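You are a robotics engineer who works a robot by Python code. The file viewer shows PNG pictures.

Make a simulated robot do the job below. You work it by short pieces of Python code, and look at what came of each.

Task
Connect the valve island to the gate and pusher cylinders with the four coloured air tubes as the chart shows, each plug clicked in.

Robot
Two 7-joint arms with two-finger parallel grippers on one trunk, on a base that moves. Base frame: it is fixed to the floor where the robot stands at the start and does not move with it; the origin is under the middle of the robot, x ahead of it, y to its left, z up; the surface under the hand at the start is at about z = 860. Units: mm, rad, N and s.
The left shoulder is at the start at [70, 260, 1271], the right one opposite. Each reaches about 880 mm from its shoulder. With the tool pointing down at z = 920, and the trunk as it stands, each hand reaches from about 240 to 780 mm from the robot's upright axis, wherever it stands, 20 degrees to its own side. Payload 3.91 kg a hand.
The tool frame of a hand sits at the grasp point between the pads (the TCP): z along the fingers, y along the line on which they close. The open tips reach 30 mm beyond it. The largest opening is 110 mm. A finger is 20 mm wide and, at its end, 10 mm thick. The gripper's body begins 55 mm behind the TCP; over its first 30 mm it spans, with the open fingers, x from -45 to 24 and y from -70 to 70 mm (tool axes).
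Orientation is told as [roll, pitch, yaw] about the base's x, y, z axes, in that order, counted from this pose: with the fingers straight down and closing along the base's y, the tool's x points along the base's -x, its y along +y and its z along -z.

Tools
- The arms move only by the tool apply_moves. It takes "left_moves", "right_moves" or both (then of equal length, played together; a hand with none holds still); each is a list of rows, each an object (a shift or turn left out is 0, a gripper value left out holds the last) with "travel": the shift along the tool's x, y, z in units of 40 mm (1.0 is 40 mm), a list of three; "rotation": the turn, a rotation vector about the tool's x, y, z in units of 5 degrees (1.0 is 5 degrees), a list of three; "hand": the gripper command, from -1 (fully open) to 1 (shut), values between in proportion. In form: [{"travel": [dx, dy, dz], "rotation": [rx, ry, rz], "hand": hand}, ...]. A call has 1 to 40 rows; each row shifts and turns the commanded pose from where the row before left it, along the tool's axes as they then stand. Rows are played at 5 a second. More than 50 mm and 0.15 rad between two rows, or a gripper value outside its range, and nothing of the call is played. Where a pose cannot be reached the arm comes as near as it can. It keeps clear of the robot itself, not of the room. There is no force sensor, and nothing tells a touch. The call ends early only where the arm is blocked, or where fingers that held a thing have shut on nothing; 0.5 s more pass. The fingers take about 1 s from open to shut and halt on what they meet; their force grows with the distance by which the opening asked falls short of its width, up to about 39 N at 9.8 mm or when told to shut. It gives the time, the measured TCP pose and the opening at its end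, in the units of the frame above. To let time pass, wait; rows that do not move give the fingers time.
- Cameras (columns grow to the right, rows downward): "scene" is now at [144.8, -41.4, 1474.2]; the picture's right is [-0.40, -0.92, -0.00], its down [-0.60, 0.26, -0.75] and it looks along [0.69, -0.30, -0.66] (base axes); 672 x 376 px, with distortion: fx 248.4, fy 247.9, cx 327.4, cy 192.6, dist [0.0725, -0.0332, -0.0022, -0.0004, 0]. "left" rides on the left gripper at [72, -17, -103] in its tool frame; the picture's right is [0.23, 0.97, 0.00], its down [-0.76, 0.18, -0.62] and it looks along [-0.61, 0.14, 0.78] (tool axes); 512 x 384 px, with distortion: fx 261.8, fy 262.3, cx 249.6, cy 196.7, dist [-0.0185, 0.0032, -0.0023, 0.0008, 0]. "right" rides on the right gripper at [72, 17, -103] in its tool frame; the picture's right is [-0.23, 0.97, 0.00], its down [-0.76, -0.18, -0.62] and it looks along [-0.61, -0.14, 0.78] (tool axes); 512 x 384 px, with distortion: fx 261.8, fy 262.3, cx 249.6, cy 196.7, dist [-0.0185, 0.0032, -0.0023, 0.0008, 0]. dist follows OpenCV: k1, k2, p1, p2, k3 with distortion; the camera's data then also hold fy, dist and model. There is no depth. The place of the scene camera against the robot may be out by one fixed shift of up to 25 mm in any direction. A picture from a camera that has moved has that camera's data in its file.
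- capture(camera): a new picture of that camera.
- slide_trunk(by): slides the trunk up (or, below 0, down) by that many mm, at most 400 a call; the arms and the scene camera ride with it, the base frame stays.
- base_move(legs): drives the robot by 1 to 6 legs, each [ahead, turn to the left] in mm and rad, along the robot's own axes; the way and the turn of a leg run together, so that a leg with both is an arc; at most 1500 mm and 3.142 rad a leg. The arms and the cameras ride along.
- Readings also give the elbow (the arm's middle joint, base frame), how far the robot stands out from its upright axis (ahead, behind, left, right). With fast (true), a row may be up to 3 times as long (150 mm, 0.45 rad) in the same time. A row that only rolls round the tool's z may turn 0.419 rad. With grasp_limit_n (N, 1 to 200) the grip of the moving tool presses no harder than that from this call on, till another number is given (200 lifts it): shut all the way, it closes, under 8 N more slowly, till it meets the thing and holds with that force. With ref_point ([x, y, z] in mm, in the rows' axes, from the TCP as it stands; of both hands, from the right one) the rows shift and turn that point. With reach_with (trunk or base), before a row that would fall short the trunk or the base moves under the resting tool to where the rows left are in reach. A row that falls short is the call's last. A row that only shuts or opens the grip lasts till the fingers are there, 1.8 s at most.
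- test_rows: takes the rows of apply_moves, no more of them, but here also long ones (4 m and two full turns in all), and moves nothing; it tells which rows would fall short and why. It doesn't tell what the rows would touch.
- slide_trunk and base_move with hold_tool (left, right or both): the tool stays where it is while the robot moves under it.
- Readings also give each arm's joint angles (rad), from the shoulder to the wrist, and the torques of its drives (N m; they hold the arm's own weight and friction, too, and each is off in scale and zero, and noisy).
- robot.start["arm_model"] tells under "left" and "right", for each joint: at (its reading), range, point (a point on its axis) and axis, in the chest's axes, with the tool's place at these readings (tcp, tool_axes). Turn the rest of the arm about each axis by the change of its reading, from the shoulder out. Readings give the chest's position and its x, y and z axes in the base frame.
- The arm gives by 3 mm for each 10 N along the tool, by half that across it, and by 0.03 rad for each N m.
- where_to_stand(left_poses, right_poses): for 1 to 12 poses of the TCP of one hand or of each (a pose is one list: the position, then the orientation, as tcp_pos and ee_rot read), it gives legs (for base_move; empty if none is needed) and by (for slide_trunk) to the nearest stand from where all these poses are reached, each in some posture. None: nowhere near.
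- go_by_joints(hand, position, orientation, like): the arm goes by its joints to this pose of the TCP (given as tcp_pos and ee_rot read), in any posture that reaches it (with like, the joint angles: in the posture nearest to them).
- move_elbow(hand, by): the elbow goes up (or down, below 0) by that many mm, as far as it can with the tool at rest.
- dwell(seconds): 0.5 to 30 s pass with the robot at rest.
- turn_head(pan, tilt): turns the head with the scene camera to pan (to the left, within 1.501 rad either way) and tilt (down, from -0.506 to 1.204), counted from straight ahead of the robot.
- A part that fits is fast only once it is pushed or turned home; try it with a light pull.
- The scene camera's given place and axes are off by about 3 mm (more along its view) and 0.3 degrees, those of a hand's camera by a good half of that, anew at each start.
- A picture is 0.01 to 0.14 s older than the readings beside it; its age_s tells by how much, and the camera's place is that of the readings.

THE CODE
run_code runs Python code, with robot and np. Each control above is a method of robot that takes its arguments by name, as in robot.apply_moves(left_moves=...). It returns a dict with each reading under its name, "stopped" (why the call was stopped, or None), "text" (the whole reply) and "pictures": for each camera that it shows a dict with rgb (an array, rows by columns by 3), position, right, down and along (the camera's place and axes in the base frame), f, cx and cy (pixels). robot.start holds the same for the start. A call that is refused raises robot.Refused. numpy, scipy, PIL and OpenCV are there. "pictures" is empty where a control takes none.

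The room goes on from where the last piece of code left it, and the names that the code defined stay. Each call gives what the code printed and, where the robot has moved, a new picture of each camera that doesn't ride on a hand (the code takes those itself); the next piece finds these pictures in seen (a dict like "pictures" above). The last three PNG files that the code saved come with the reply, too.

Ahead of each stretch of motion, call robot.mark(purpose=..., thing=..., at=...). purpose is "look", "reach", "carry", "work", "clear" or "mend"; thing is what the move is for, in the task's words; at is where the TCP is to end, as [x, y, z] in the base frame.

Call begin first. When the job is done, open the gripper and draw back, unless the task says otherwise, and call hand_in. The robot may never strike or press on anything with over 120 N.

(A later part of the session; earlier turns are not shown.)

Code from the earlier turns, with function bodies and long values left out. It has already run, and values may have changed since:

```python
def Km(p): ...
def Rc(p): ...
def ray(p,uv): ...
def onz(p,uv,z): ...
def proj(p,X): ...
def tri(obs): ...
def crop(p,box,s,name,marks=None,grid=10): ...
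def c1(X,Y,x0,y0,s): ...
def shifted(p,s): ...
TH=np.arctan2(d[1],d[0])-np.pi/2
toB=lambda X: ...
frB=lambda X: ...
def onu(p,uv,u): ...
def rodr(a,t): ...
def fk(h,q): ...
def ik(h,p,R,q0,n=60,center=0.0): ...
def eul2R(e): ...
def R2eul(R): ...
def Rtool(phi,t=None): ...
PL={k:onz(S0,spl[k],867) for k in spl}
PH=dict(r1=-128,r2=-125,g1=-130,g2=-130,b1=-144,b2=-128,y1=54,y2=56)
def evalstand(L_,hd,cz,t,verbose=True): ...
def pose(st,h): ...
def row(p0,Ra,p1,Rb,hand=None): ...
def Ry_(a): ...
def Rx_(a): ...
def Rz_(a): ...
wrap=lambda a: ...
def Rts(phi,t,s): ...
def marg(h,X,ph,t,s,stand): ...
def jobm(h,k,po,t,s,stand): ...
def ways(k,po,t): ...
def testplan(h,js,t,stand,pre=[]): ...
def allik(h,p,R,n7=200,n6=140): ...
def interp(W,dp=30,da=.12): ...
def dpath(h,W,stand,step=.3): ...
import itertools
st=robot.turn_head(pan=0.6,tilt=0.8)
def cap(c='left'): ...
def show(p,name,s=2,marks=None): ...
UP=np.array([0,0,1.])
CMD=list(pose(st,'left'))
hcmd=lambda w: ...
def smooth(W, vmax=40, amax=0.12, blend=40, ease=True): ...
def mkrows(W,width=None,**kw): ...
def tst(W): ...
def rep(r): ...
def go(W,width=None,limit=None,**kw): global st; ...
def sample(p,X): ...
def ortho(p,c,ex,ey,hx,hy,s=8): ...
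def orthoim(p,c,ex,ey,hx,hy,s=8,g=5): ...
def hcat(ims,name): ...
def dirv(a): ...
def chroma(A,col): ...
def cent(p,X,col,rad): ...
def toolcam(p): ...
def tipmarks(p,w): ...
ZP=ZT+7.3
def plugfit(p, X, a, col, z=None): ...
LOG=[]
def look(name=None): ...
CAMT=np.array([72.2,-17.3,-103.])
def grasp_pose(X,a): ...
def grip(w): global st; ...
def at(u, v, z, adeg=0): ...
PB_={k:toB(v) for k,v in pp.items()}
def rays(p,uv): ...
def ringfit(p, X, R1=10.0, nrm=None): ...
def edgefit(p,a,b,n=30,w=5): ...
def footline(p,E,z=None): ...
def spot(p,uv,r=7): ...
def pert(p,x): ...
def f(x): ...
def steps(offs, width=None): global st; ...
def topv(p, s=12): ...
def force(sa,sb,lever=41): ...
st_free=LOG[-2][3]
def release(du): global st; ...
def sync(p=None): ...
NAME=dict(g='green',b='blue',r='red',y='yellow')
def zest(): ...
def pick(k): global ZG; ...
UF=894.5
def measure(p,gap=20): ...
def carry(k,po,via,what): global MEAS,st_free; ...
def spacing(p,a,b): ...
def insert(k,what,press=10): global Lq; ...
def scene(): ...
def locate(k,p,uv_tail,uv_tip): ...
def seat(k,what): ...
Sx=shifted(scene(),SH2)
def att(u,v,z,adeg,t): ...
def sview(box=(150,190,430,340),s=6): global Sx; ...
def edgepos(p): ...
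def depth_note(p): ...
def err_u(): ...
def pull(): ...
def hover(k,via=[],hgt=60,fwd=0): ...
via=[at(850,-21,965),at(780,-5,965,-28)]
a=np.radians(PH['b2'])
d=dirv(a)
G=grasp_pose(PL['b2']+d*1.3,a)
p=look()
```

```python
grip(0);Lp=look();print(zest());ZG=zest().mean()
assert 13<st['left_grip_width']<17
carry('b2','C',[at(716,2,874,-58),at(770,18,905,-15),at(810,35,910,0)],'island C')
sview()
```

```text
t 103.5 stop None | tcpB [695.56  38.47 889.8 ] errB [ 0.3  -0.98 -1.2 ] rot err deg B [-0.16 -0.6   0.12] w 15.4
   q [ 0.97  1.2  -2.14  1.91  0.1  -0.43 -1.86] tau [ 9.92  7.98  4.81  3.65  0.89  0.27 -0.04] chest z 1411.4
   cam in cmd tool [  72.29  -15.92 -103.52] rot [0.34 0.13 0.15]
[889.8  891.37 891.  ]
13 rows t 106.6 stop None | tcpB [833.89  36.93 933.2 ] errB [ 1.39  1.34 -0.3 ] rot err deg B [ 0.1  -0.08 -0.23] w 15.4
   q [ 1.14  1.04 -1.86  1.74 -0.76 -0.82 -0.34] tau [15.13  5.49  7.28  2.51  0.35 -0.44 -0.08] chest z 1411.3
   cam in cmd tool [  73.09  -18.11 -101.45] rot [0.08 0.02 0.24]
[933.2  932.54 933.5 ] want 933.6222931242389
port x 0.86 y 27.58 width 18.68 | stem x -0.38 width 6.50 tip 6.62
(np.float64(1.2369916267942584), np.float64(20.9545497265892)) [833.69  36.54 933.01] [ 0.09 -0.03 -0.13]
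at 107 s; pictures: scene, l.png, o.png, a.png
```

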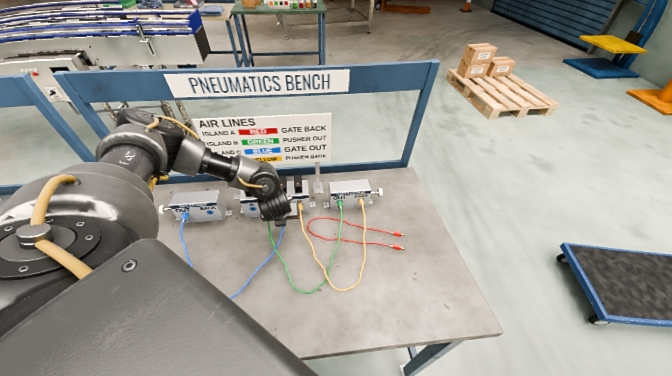

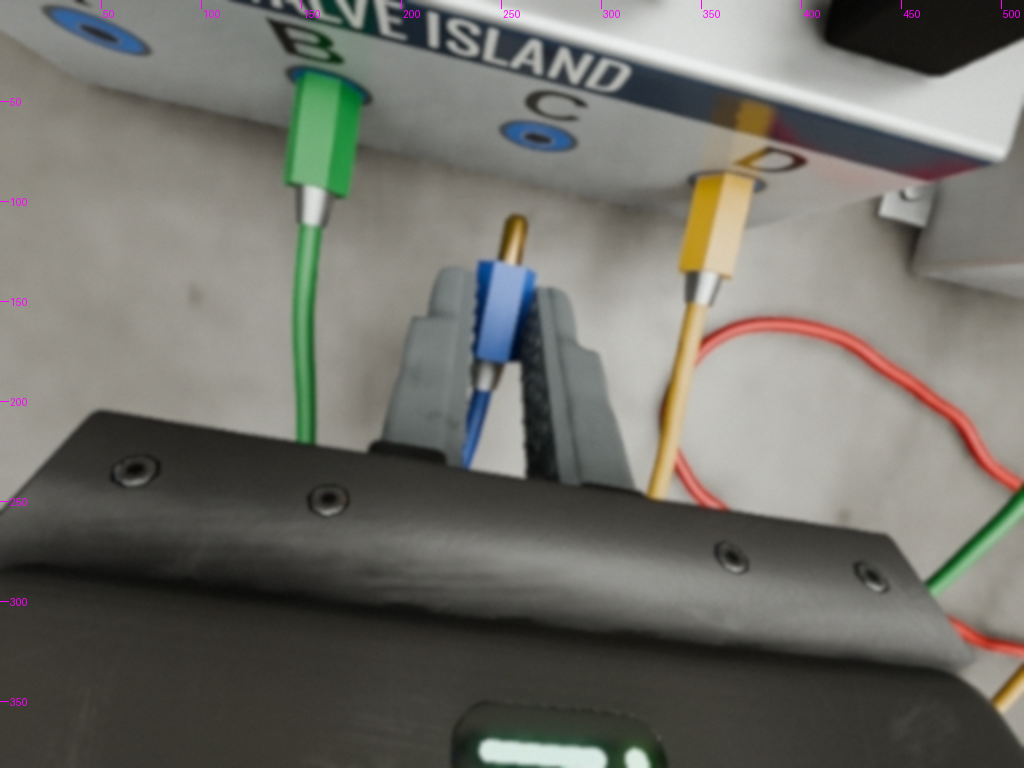

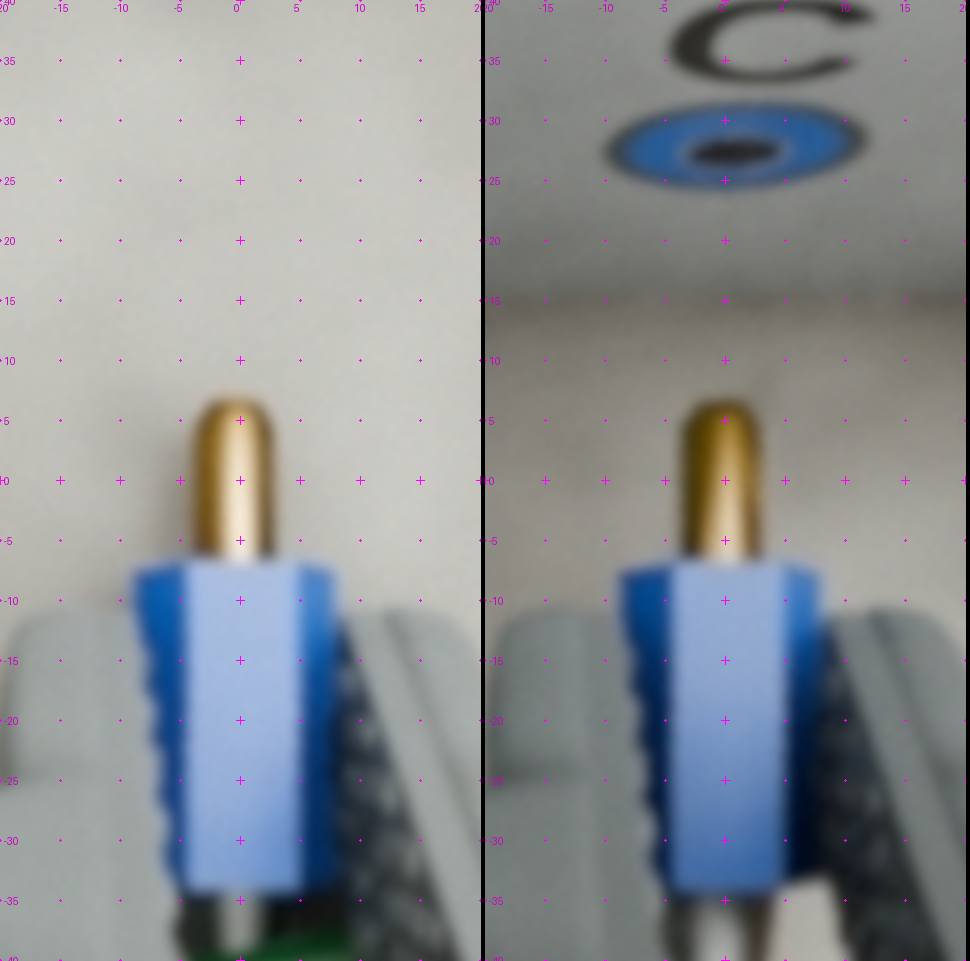

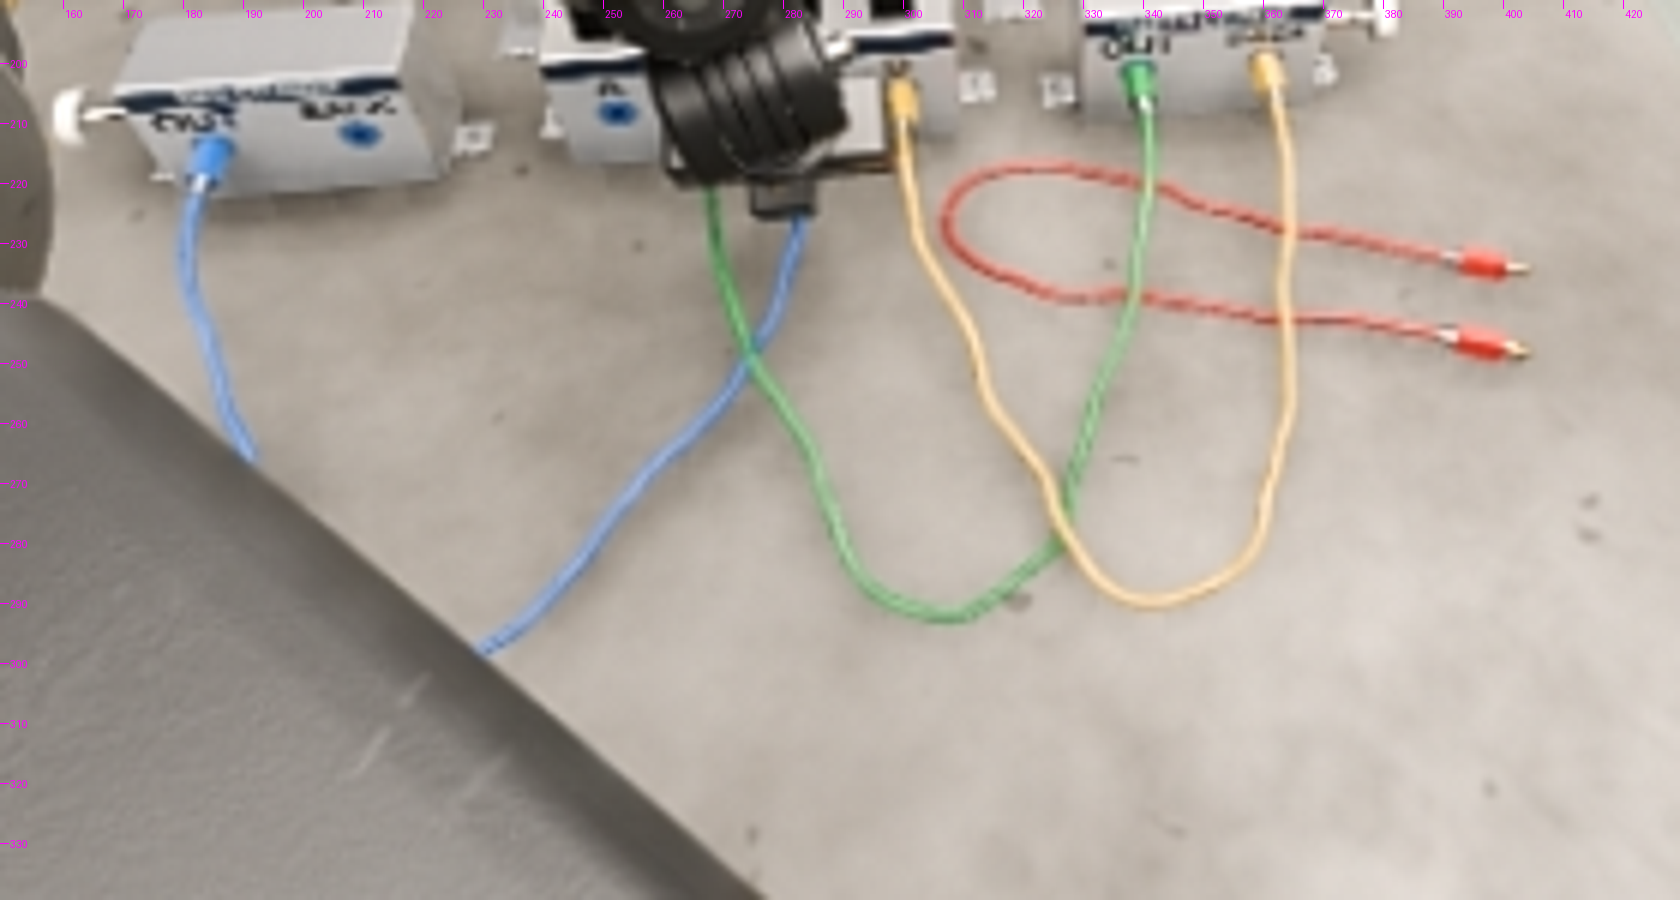

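```python
seat('b2','island C')
```

```text
dv,dz -1.2369916267942584 0.6163717035624359
t 109.0 stop None | tcpB [870.01  35.68 933.4 ] errB [-8.63  0.37 -0.72] rot err deg B [ 0.26  0.92 -0.18] w 15.4
   q [ 1.16  1.02 -1.85  1.6  -0.73 -0.7  -0.43] tau [22.21  7.01 11.51 -2.97  2.14 -2.73 -0.16] chest z 1411.7
   cam in cmd tool [  66.84  -15.9  -106.27] rot [ 0.03 -1.02  0.35]
(array([16.15, -2.64, -0.82]), array([ 0.45, -0.19,  0.46, -0.5 , -0.16,  0.16, -0.02]))
t 109.9 stop None | tcpB [869.91  35.42 933.9 ] errB [4.88 0.11 0.28] rot err deg B [-0.24 -0.39  0.16] w 15.4
   q [ 1.15  1.03 -1.85  1.63 -0.72 -0.75 -0.42] tau [13.28  3.12  6.77  4.75 -0.05  0.86 -0.1 ] chest z 1411.5
   cam in cmd tool [  75.35  -17.2  -101.  ] rot [-0.12  0.19 -0.25]
   F [-6.09 -1.23 -0.38]
   edge 0.375 pitch 0.99 face 1.1
   edge 2.0 pitch -0.22 face 1.14
at 110 s; pictures: scene, o.png
```

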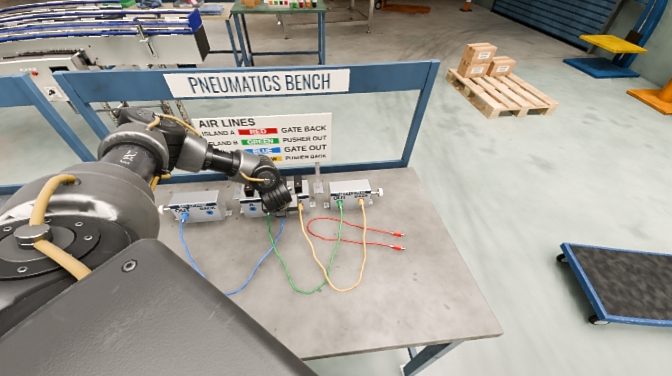

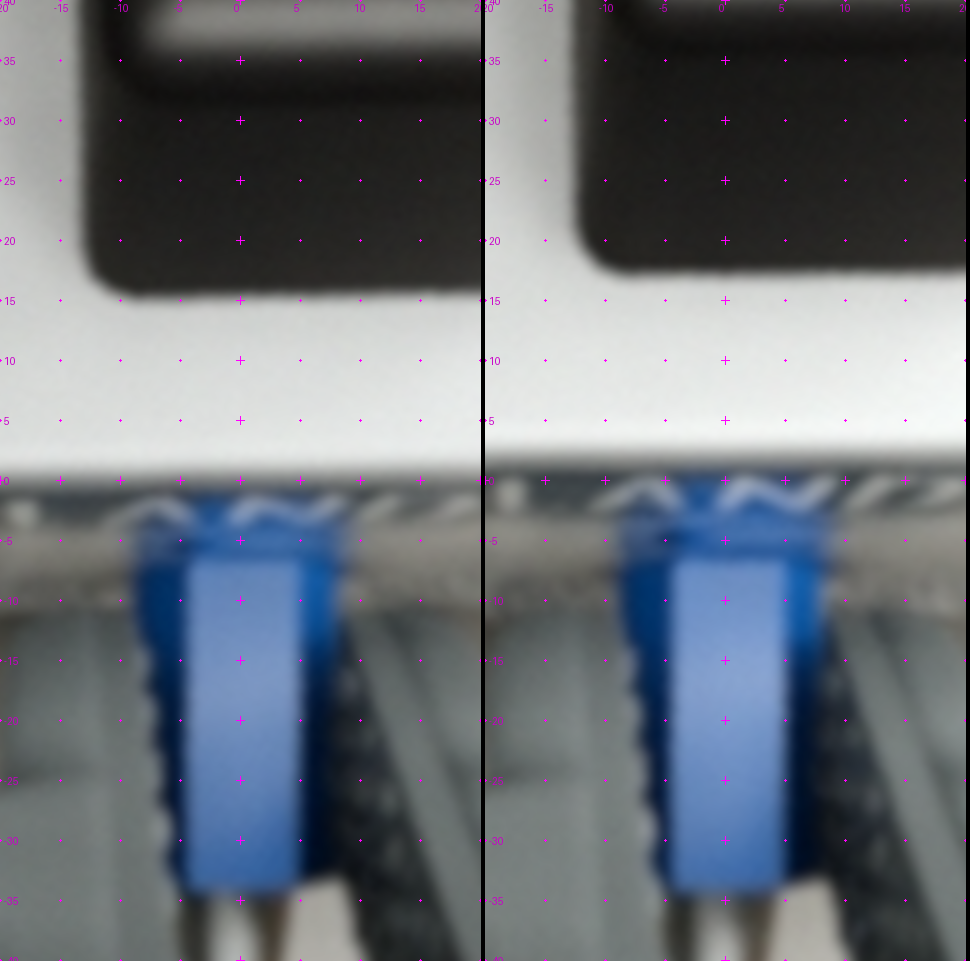

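```python
via=[at(850,35,965),at(790,-70,985,-30)]
G=grasp_pose(PL['r1'],np.radians(PH['r1']))
liftR=[at(758,-375,930,-103),at(715,-385,1130,-85)]
restR=[at(760,-50,1150,-55),at(770,260,1050,-20),at(790,293,925,0),at(884,293,909)]
tx=tst(via+[(G[0]+UP*60,G[1]),G]+liftR+restR);print(tx);assert 'every' in tx
robot.mark(purpose="clear",thing="blue plug in island C",at=list(map(float,via[0][0])))
release(4.7)
hover('r1',via=via,hgt=60)
```

```text
every row is in reach
t 110.8 stop None | tcpB [869.74  33.28 934.7 ] errB [ 0.01 -2.03  1.08] rot err deg B [-0.14  0.24  0.16] w 36.3
   q [ 1.15  1.03 -1.84  1.62 -0.73 -0.73 -0.42] tau [14.97  5.11  7.22  1.52  0.41 -0.33 -0.1 ] chest z 1410.8
17 rows t 114.7 stop None | tcpB [ 767.4  -342.49  952.  ] errB [-0.59 -1.06  1.  ] rot err deg B [-0.03  0.21 -0.03] w 36.3
   q [ 1.3   0.33 -1.97  0.95 -0.55  0.27 -1.93] tau [24.5  -0.46  6.97 -0.02  1.1   0.31 -0.12] chest z 1410.7
   cam in cmd tool [  73.23  -18.79 -103.56] rot [-0.15  0.01 -0.08]
r1 [ 766.65 -352.1   866.3 ] -108.44654274113711 18.28472222222222 26.51804025826054
at 115 s; pictures: scene, l.png, o.png
```

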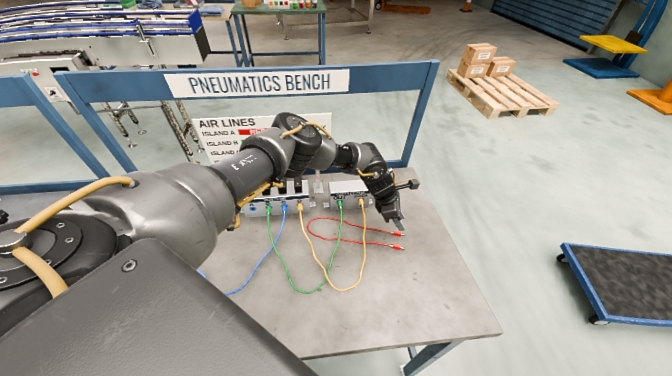

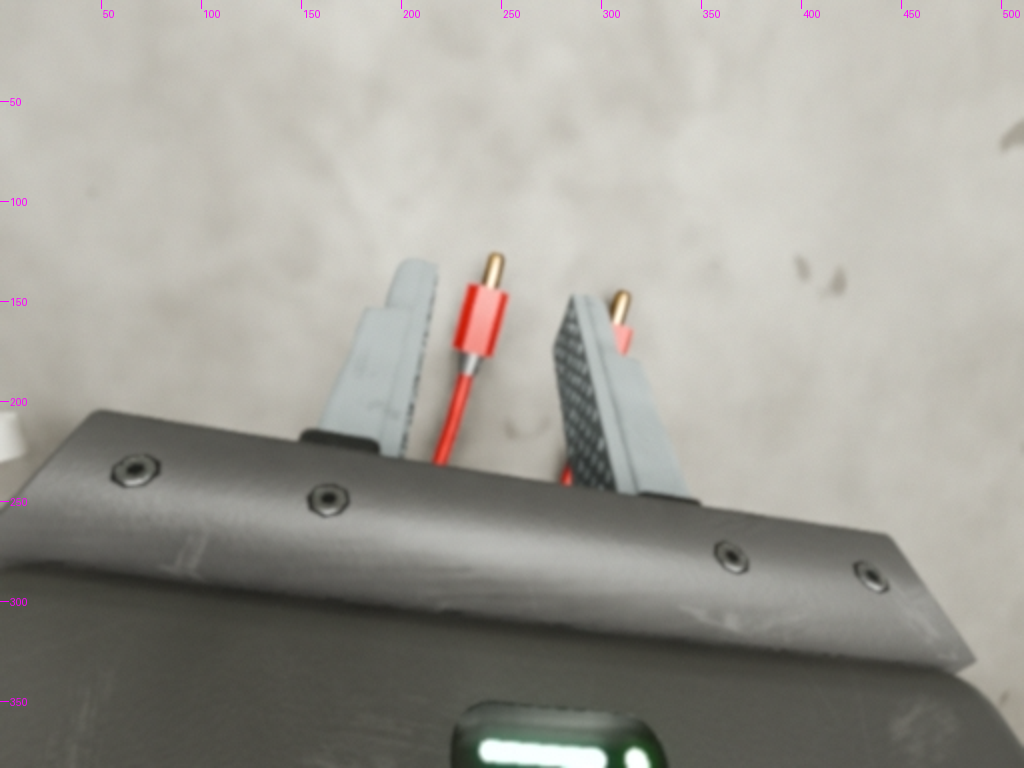

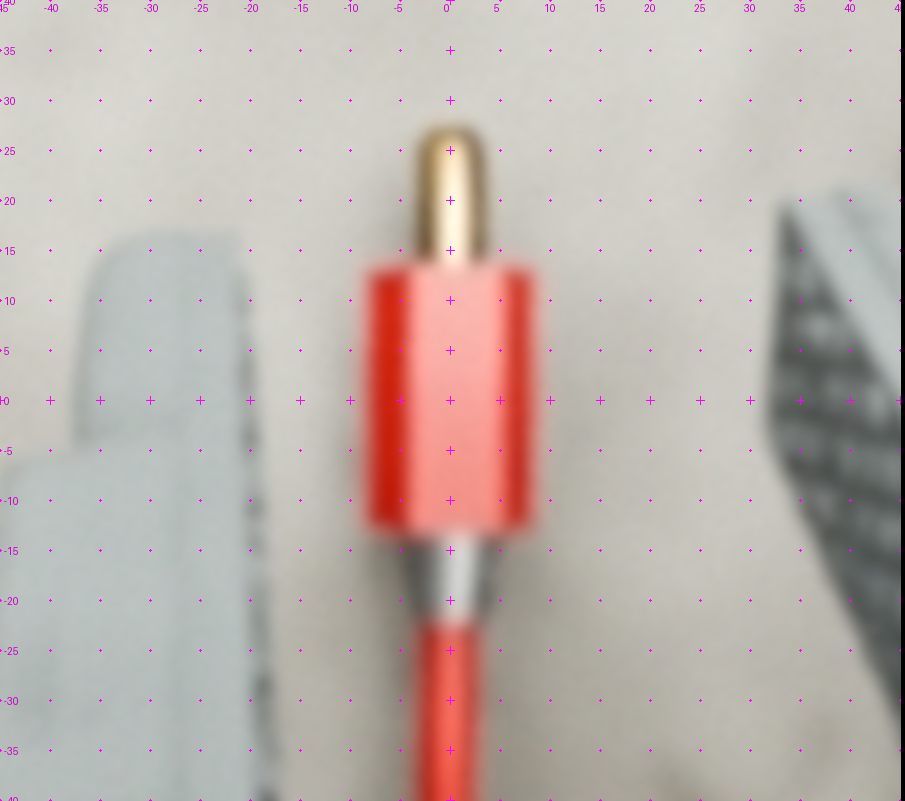

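```python
Lp=pick('r1');sync()
assert 13<st['left_grip_width']<17
robot.mark(purpose="carry",thing="red air tube plug to gate cylinder BACK",at=list(map(float,at(UF-13,293,909)[0])))
go([at(755,-385,925,-105),at(715,-385,1130,-85)],vmax=36,blend=30)
p=look('l.png');sview((230,170,500,320));print(tst(restR))
```

```text
4 rows t 115.8 stop None | tcpB [ 770.66 -341.2   891.7 ] errB [-0.2  -1.72  0.7 ] rot err deg B [ 0.04  0.2  -0.13] w 36.3
   q [ 1.18  0.2  -2.04  0.62 -0.46  0.46 -2.03] tau [24.58 -0.29  5.21 -0.62  0.84  0.27 -0.05] chest z 1410.7
t 116.6 stop None | tcpB [ 770.74 -341.39  891.8 ] errB [-0.12 -1.9   0.8 ] rot err deg B [-0.15 -0.   -0.1 ] w 15.6
   q [ 1.18  0.21 -2.04  0.63 -0.46  0.45 -2.03] tau [23.53 -0.28  4.92 -0.27  0.81  0.28 -0.09] chest z 1410.7
   cam in cmd tool [  73.83  -16.49 -104.48] rot [-0.03  0.05  0.14]
[891.8  893.08 891.  ]
10 rows t 119.0 stop None | tcpB [ 715.92 -370.36 1155.9 ] errB [2.14 0.69 1.4 ] rot err deg B [-0.31  0.02  0.17] w 15.5
   q [ 1.61  0.43 -1.73  1.52 -0.93 -0.13 -1.27] tau [23.55 -1.48  9.68  0.1   1.    0.01 -0.11] chest z 1410.7
   cam in cmd tool [  72.14  -17.59 -106.61] rot [-0.1   0.24 -0.07]
every row is in reach
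at 119 s; pictures: scene, o.png, l.png, a.png
```

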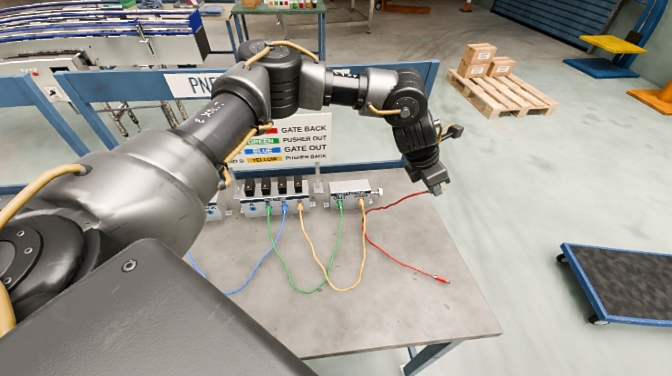

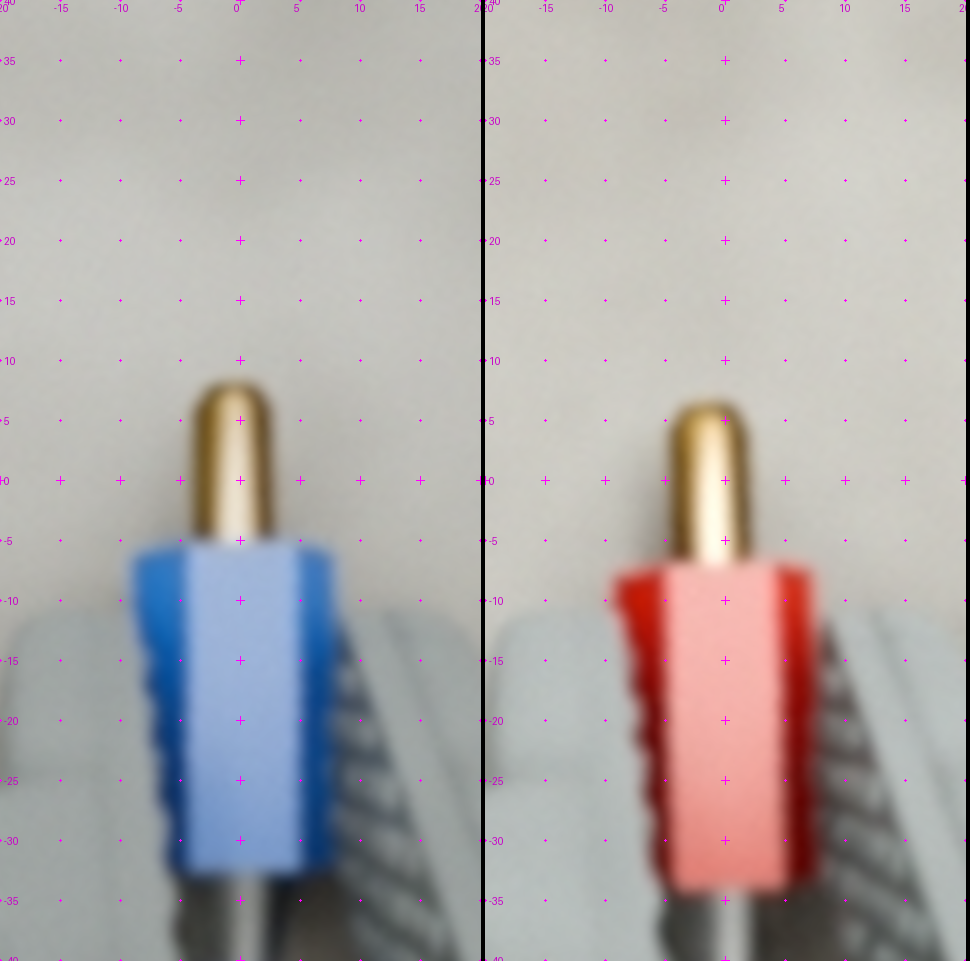

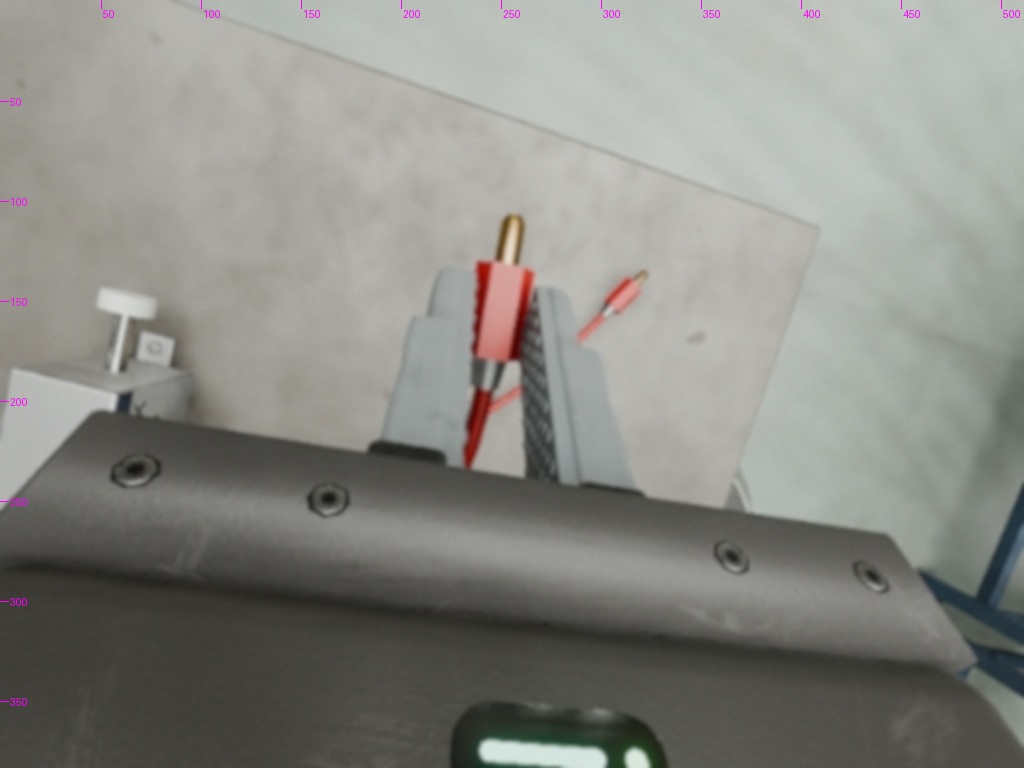

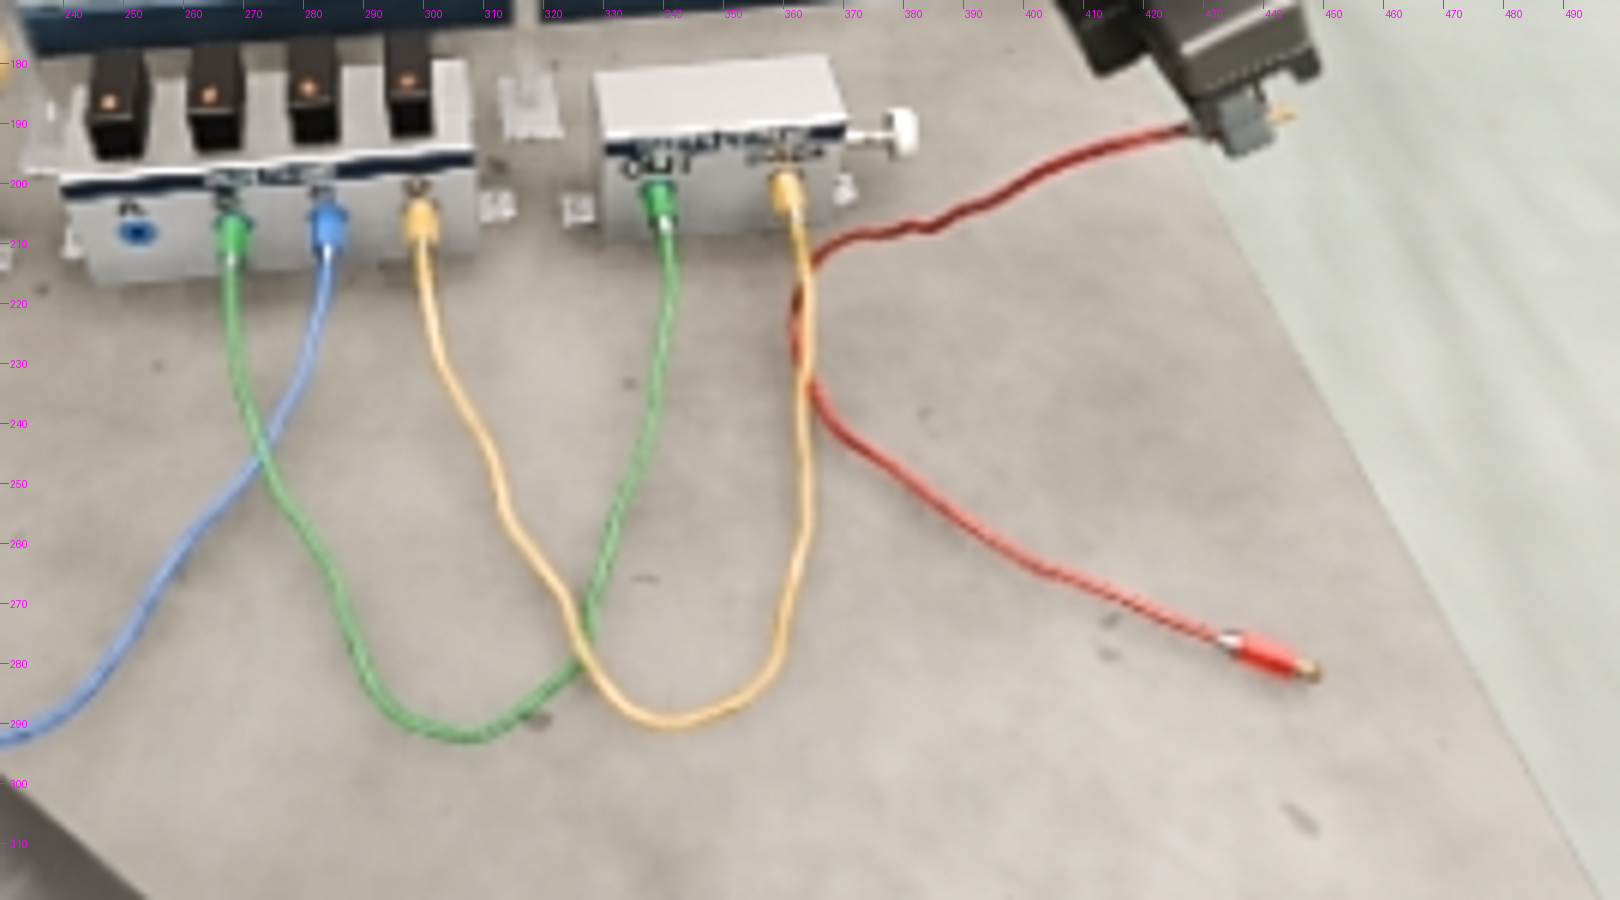

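```python
print(toB(onz(Sx,(440,278.5),ZP)))
opts=[]
for z,u1,u2,h2 in itertools.product((1200,1180),(660,700),(720,770),(-60,-45)):
    W=[at(u1,-350,z,-75),at(u2,-30,z-20,h2),at(740,260,1030,-20),at(790,293,925,0)]
    tx=robot.test_rows(left_moves=mkrows(W+[at(UF,293,909)],vmax=42,blend=40))['text']
    print(z,u1,u2,h2,tx[:110])
```

```text
[ 590.43 -431.64  866.3 ]
1200 660 720 -60 left hand would fall short: row 13 (row 13: joint 3, 4 at its end (1 is at the shoulder); short by 19.0 mm and
1200 660 720 -45 left hand would fall short: row 11, 12, 13 (row 11: joint 3, 4 at its end (1 is at the shoulder); short by 30.
1200 660 770 -60 every row is in reach
1200 660 770 -45 every row is in reach
1200 700 720 -60 left hand would fall short: row 13 (row 13: joint 3, 4 at its end (1 is at the shoulder); short by 28.0 mm and
1200 700 720 -45 left hand would fall short: row 10, 11, 12 (row 10: joint 3, 4 at its end (1 is at the shoulder); short by 7.0
1200 700 770 -60 every row is in reach
1200 700 770 -45 every row is in reach
1180 660 720 -60 every row is in reach
1180 660 720 -45 left hand would fall short: row 11, 12 (row 11: joint 3, 4 at its end (1 is at the shoulder); short by 32.0 mm
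1180 660 770 -60 every row is in reach
1180 660 770 -45 every row is in reach
1180 700 720 -60 every row is in reach
1180 700 720 -45 left hand would fall short: row 11, 12 (row 11: joint 3, 4 at its end (1 is at the shoulder); short by 42.0 mm
1180 700 770 -60 every row is in reach
1180 700 770 -45 every row is in reach
at 119 s; pictures: scene
```

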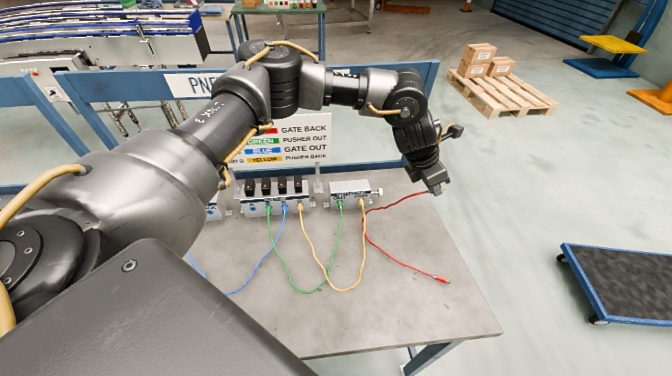

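```python
v=PB_['A'][1]
via=[at(665,-350,1180,-75),at(715,-60,1110,-50),at(750,135,975,-10),at(800,v,917,0)]
tx=robot.test_rows(left_moves=mkrows(via+[at(UF,v,909)],vmax=42,blend=50))['text'];print(tx);assert 'every' in tx
carry('r1','A',via,'island A')
sview((170,190,450,340))
```

```text
every row is in reach
20 rows t 123.5 stop None | tcpB [832.28 148.88 932.6 ] errB [-0.22  0.61 -0.9 ] rot err deg B [0.15 0.03 0.37] w 15.5
   q [ 1.11  1.3  -2.    1.8  -0.43 -0.75 -0.61] tau [ 9.99  6.46  6.23  1.9   0.56 -0.24 -0.11] chest z 1411.0
   cam in cmd tool [  71.25  -17.38 -101.47] rot [ 0.31 -0.25 -0.24]
[932.6 931.7 933.5] want 934.8588536592683
port x 2.45 y 29.98 width 18.78 | stem x -0.94 width 6.38 tip 6.25
(np.float64(3.384047522339561), np.float64(23.727924451665313)) [832.34 148.61 932.42] [0.1  0.09 0.25]
at 123 s; pictures: scene, l.png, o.png, a.png
```

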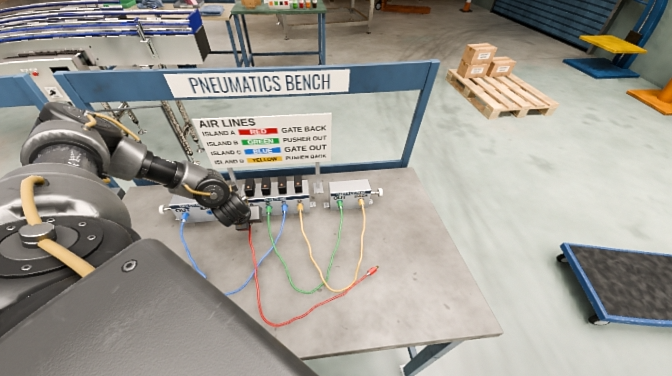

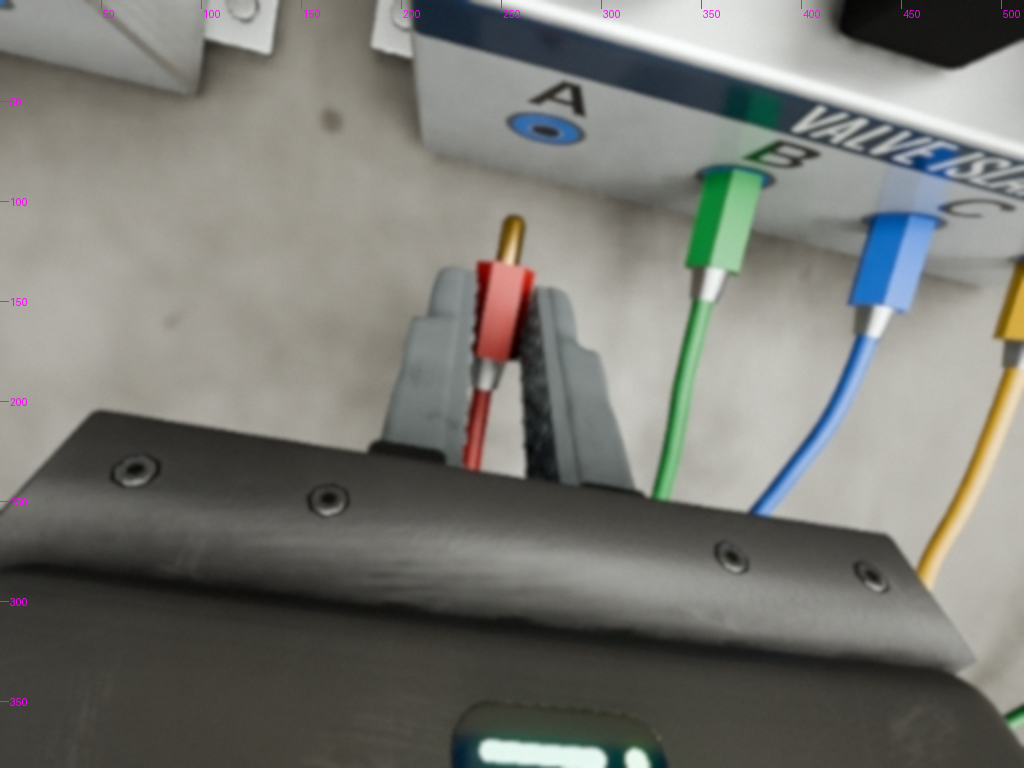

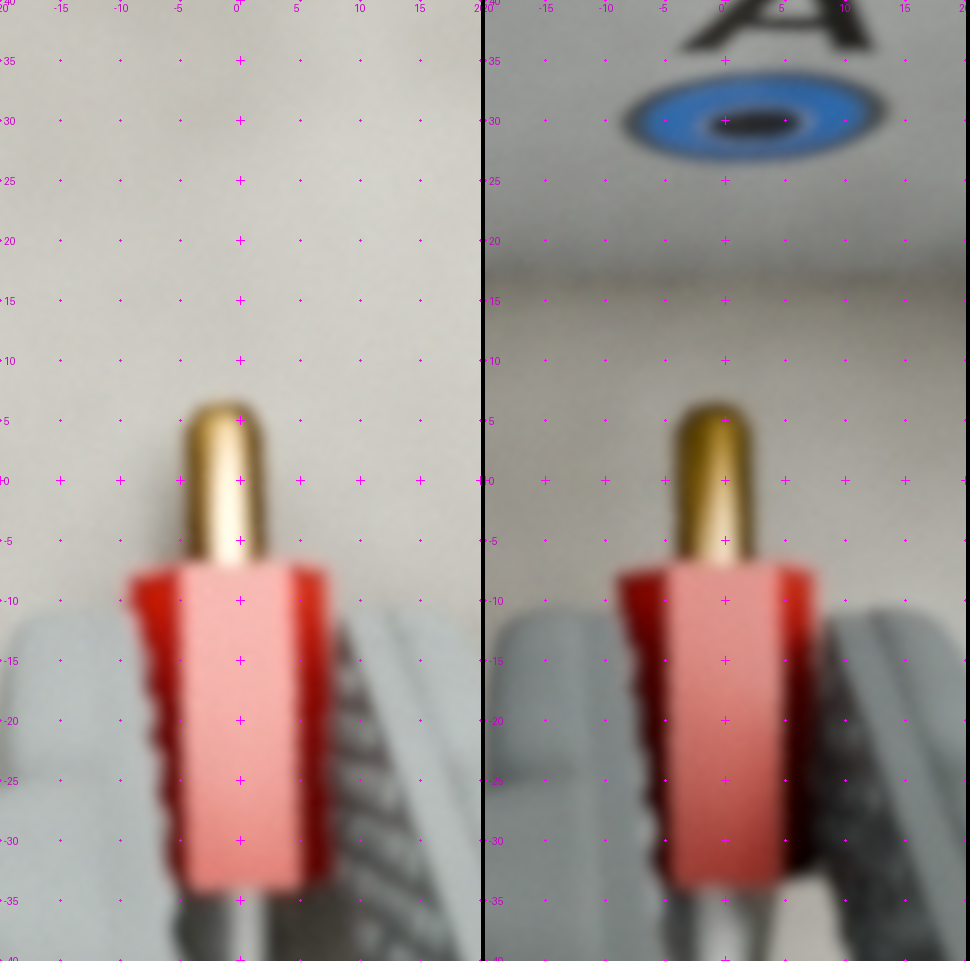

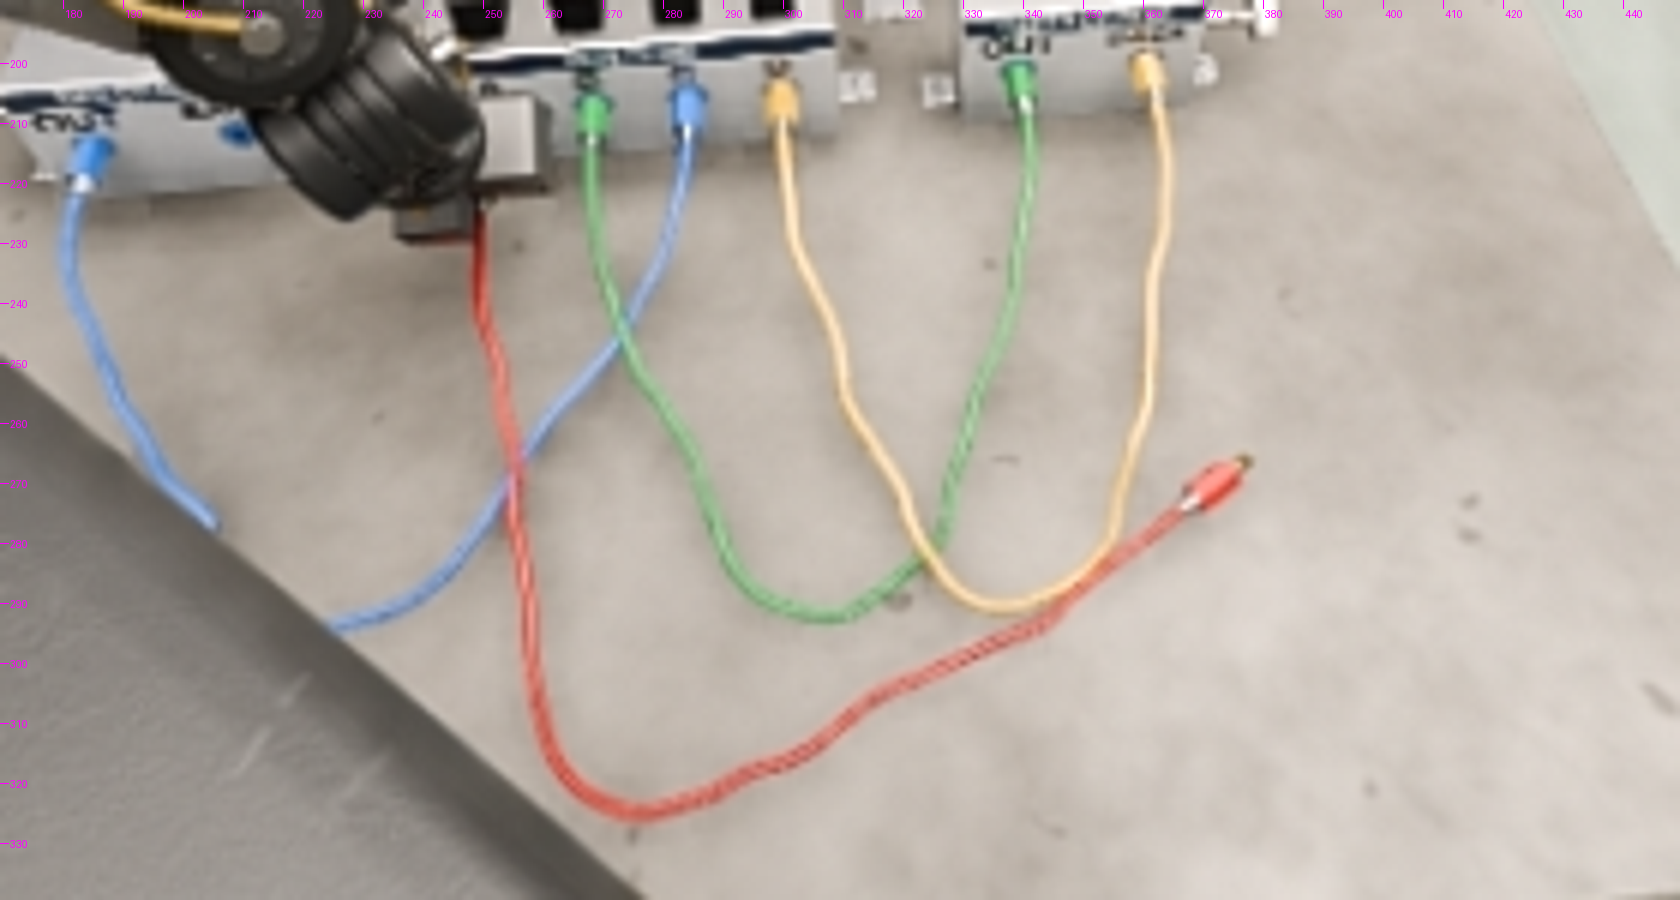

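```python
MEAS=(MEAS[0]-.25,MEAS[1])
seat('r1','island A')
sview((330,245,400,300),16)
```

```text
dv,dz -3.134047522339561 2.4435318982068566
t 125.7 stop None | tcpB [869.6  147.38 935.4 ] errB [-10.46   1.9    0.04] rot err deg B [ 0.4   1.26 -0.19] w 15.5
   q [ 1.15  1.26 -1.96  1.67 -0.5  -0.62 -0.63] tau [18.84  8.33 12.69 -5.01  2.91 -2.91 -0.15] chest z 1409.3
   cam in cmd tool [  65.58  -18.48 -106.61] rot [ 0.13 -1.41  0.4 ]
(array([17.87, -0.63,  2.24]), array([ 0.97, -0.15,  0.8 , -0.71, -0.33,  0.25, -0.03]))
t 126.6 stop None | tcpB [869.09 146.29 936.1 ] errB [4.61 0.81 1.24] rot err deg B [ 0.05 -0.23  0.13] w 15.5
   q [ 1.13  1.27 -1.96  1.7  -0.47 -0.67 -0.63] tau [ 9.55  5.19  5.87  5.29  0.2   1.06 -0.11] chest z 1409.9
   cam in cmd tool [  75.25  -18.31 -100.36] rot [ 0.34  0.27 -0.15]
   F [-8.54 -2.12  4.1 ]
   edge -0.25 pitch 1.5 face 1.13
   edge 1.75 pitch -0.17 face 1.02
at 127 s; pictures: scene, o.png, a.png
```

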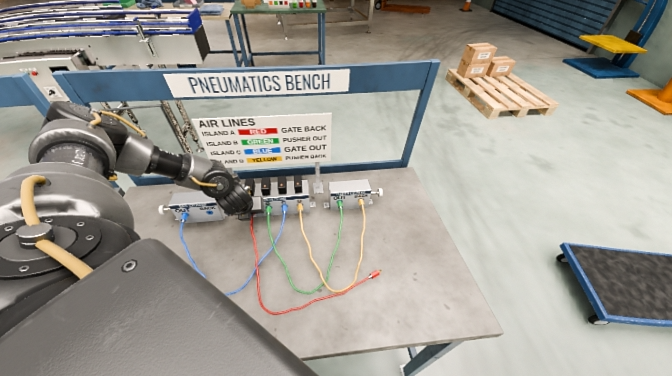

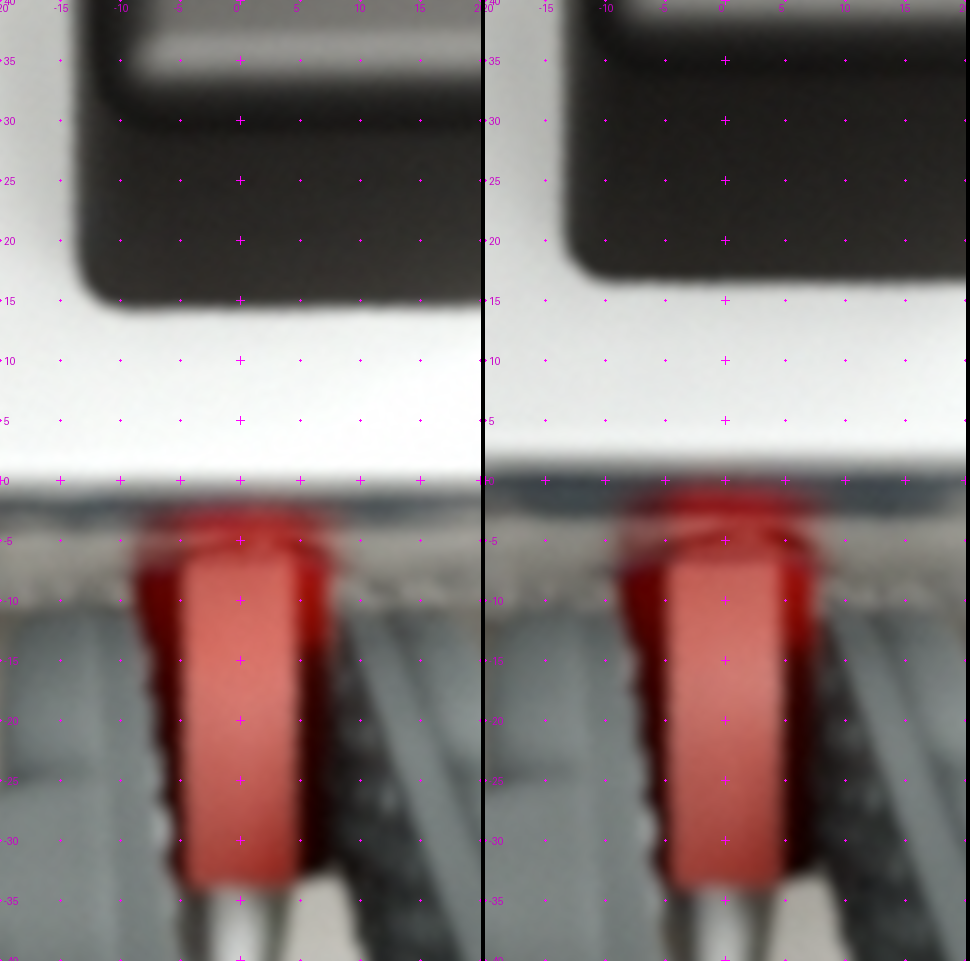

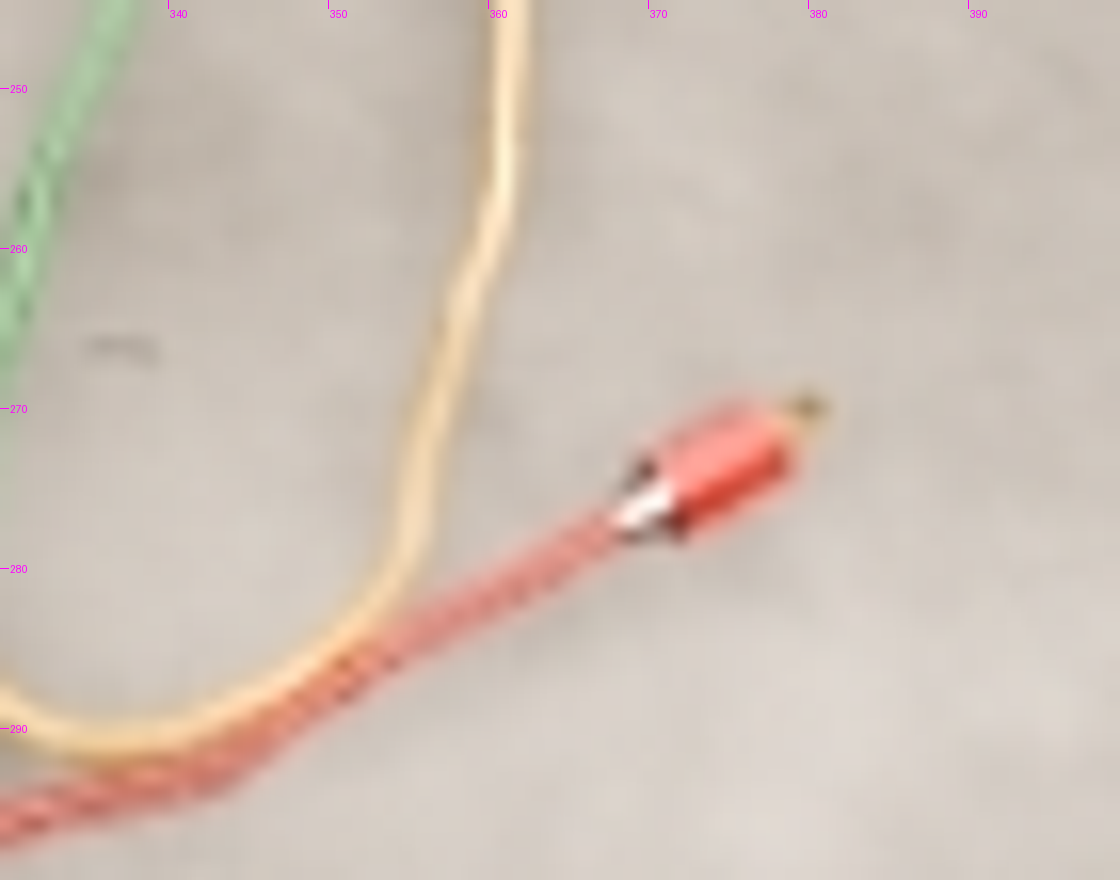

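```python
locate('r2',Sx,c1(612,527,330,245,16),c1(826,402,330,245,16))
via=[at(850,146,965),at(780,40,985,-22)]
G=grasp_pose(PL['r2'],np.radians(PH['r2']));y=toB(PL['r2']);hd=PH['r2']-np.degrees(TH);v=PB_['GB'][1]
cy=[at(y[0]+4,y[1]+4,925,hd+5),at(740,40,1070,-25),at(770,v-15,985,0),at(805,v,917,0)]
tx=tst(via+[(G[0]+UP*60,G[1]),G]+cy+[at(884,v,909)]);print(tx);assert 'every' in tx
robot.mark(purpose="clear",thing="red plug in island A",at=list(map(float,via[0][0])))
release(4.6)
hover('r2',via=via,hgt=60)
```

```text
r2 [ 624.62 -240.9   866.3 ] [ 625.33 -237.87  866.3 ] -66.3626161261647 51.34327595082339
every row is in reach
t 127.6 stop None | tcpB [870.96 146.77 936.  ] errB [1.87 1.29 1.14] rot err deg B [ 0.2   0.11 -0.25] w 36.7
   q [ 1.14  1.27 -1.96  1.69 -0.48 -0.65 -0.64] tau [11.66  7.32  6.92  1.6   0.72 -0.22 -0.13] chest z 1410.5
13 rows t 130.8 stop None | tcpB [ 616.48 -228.49  952.7 ] errB [-2.53 -0.42  1.7 ] rot err deg B [ 0.1  -0.28 -0.04] w 36.7
   q [ 1.2   0.56 -1.94  1.92 -0.63 -0.83 -1.03] tau [18.03  0.57  7.93  3.94  0.83 -0.16 -0.13] chest z 1410.5
   cam in cmd tool [  70.82  -12.65 -104.72] rot [0.29 0.12 0.3 ]
r2 [ 627.36 -238.01  866.3 ] -66.55192359811939 18.25 26.955479452054796
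at 131 s; pictures: scene, l.png, o.png
```

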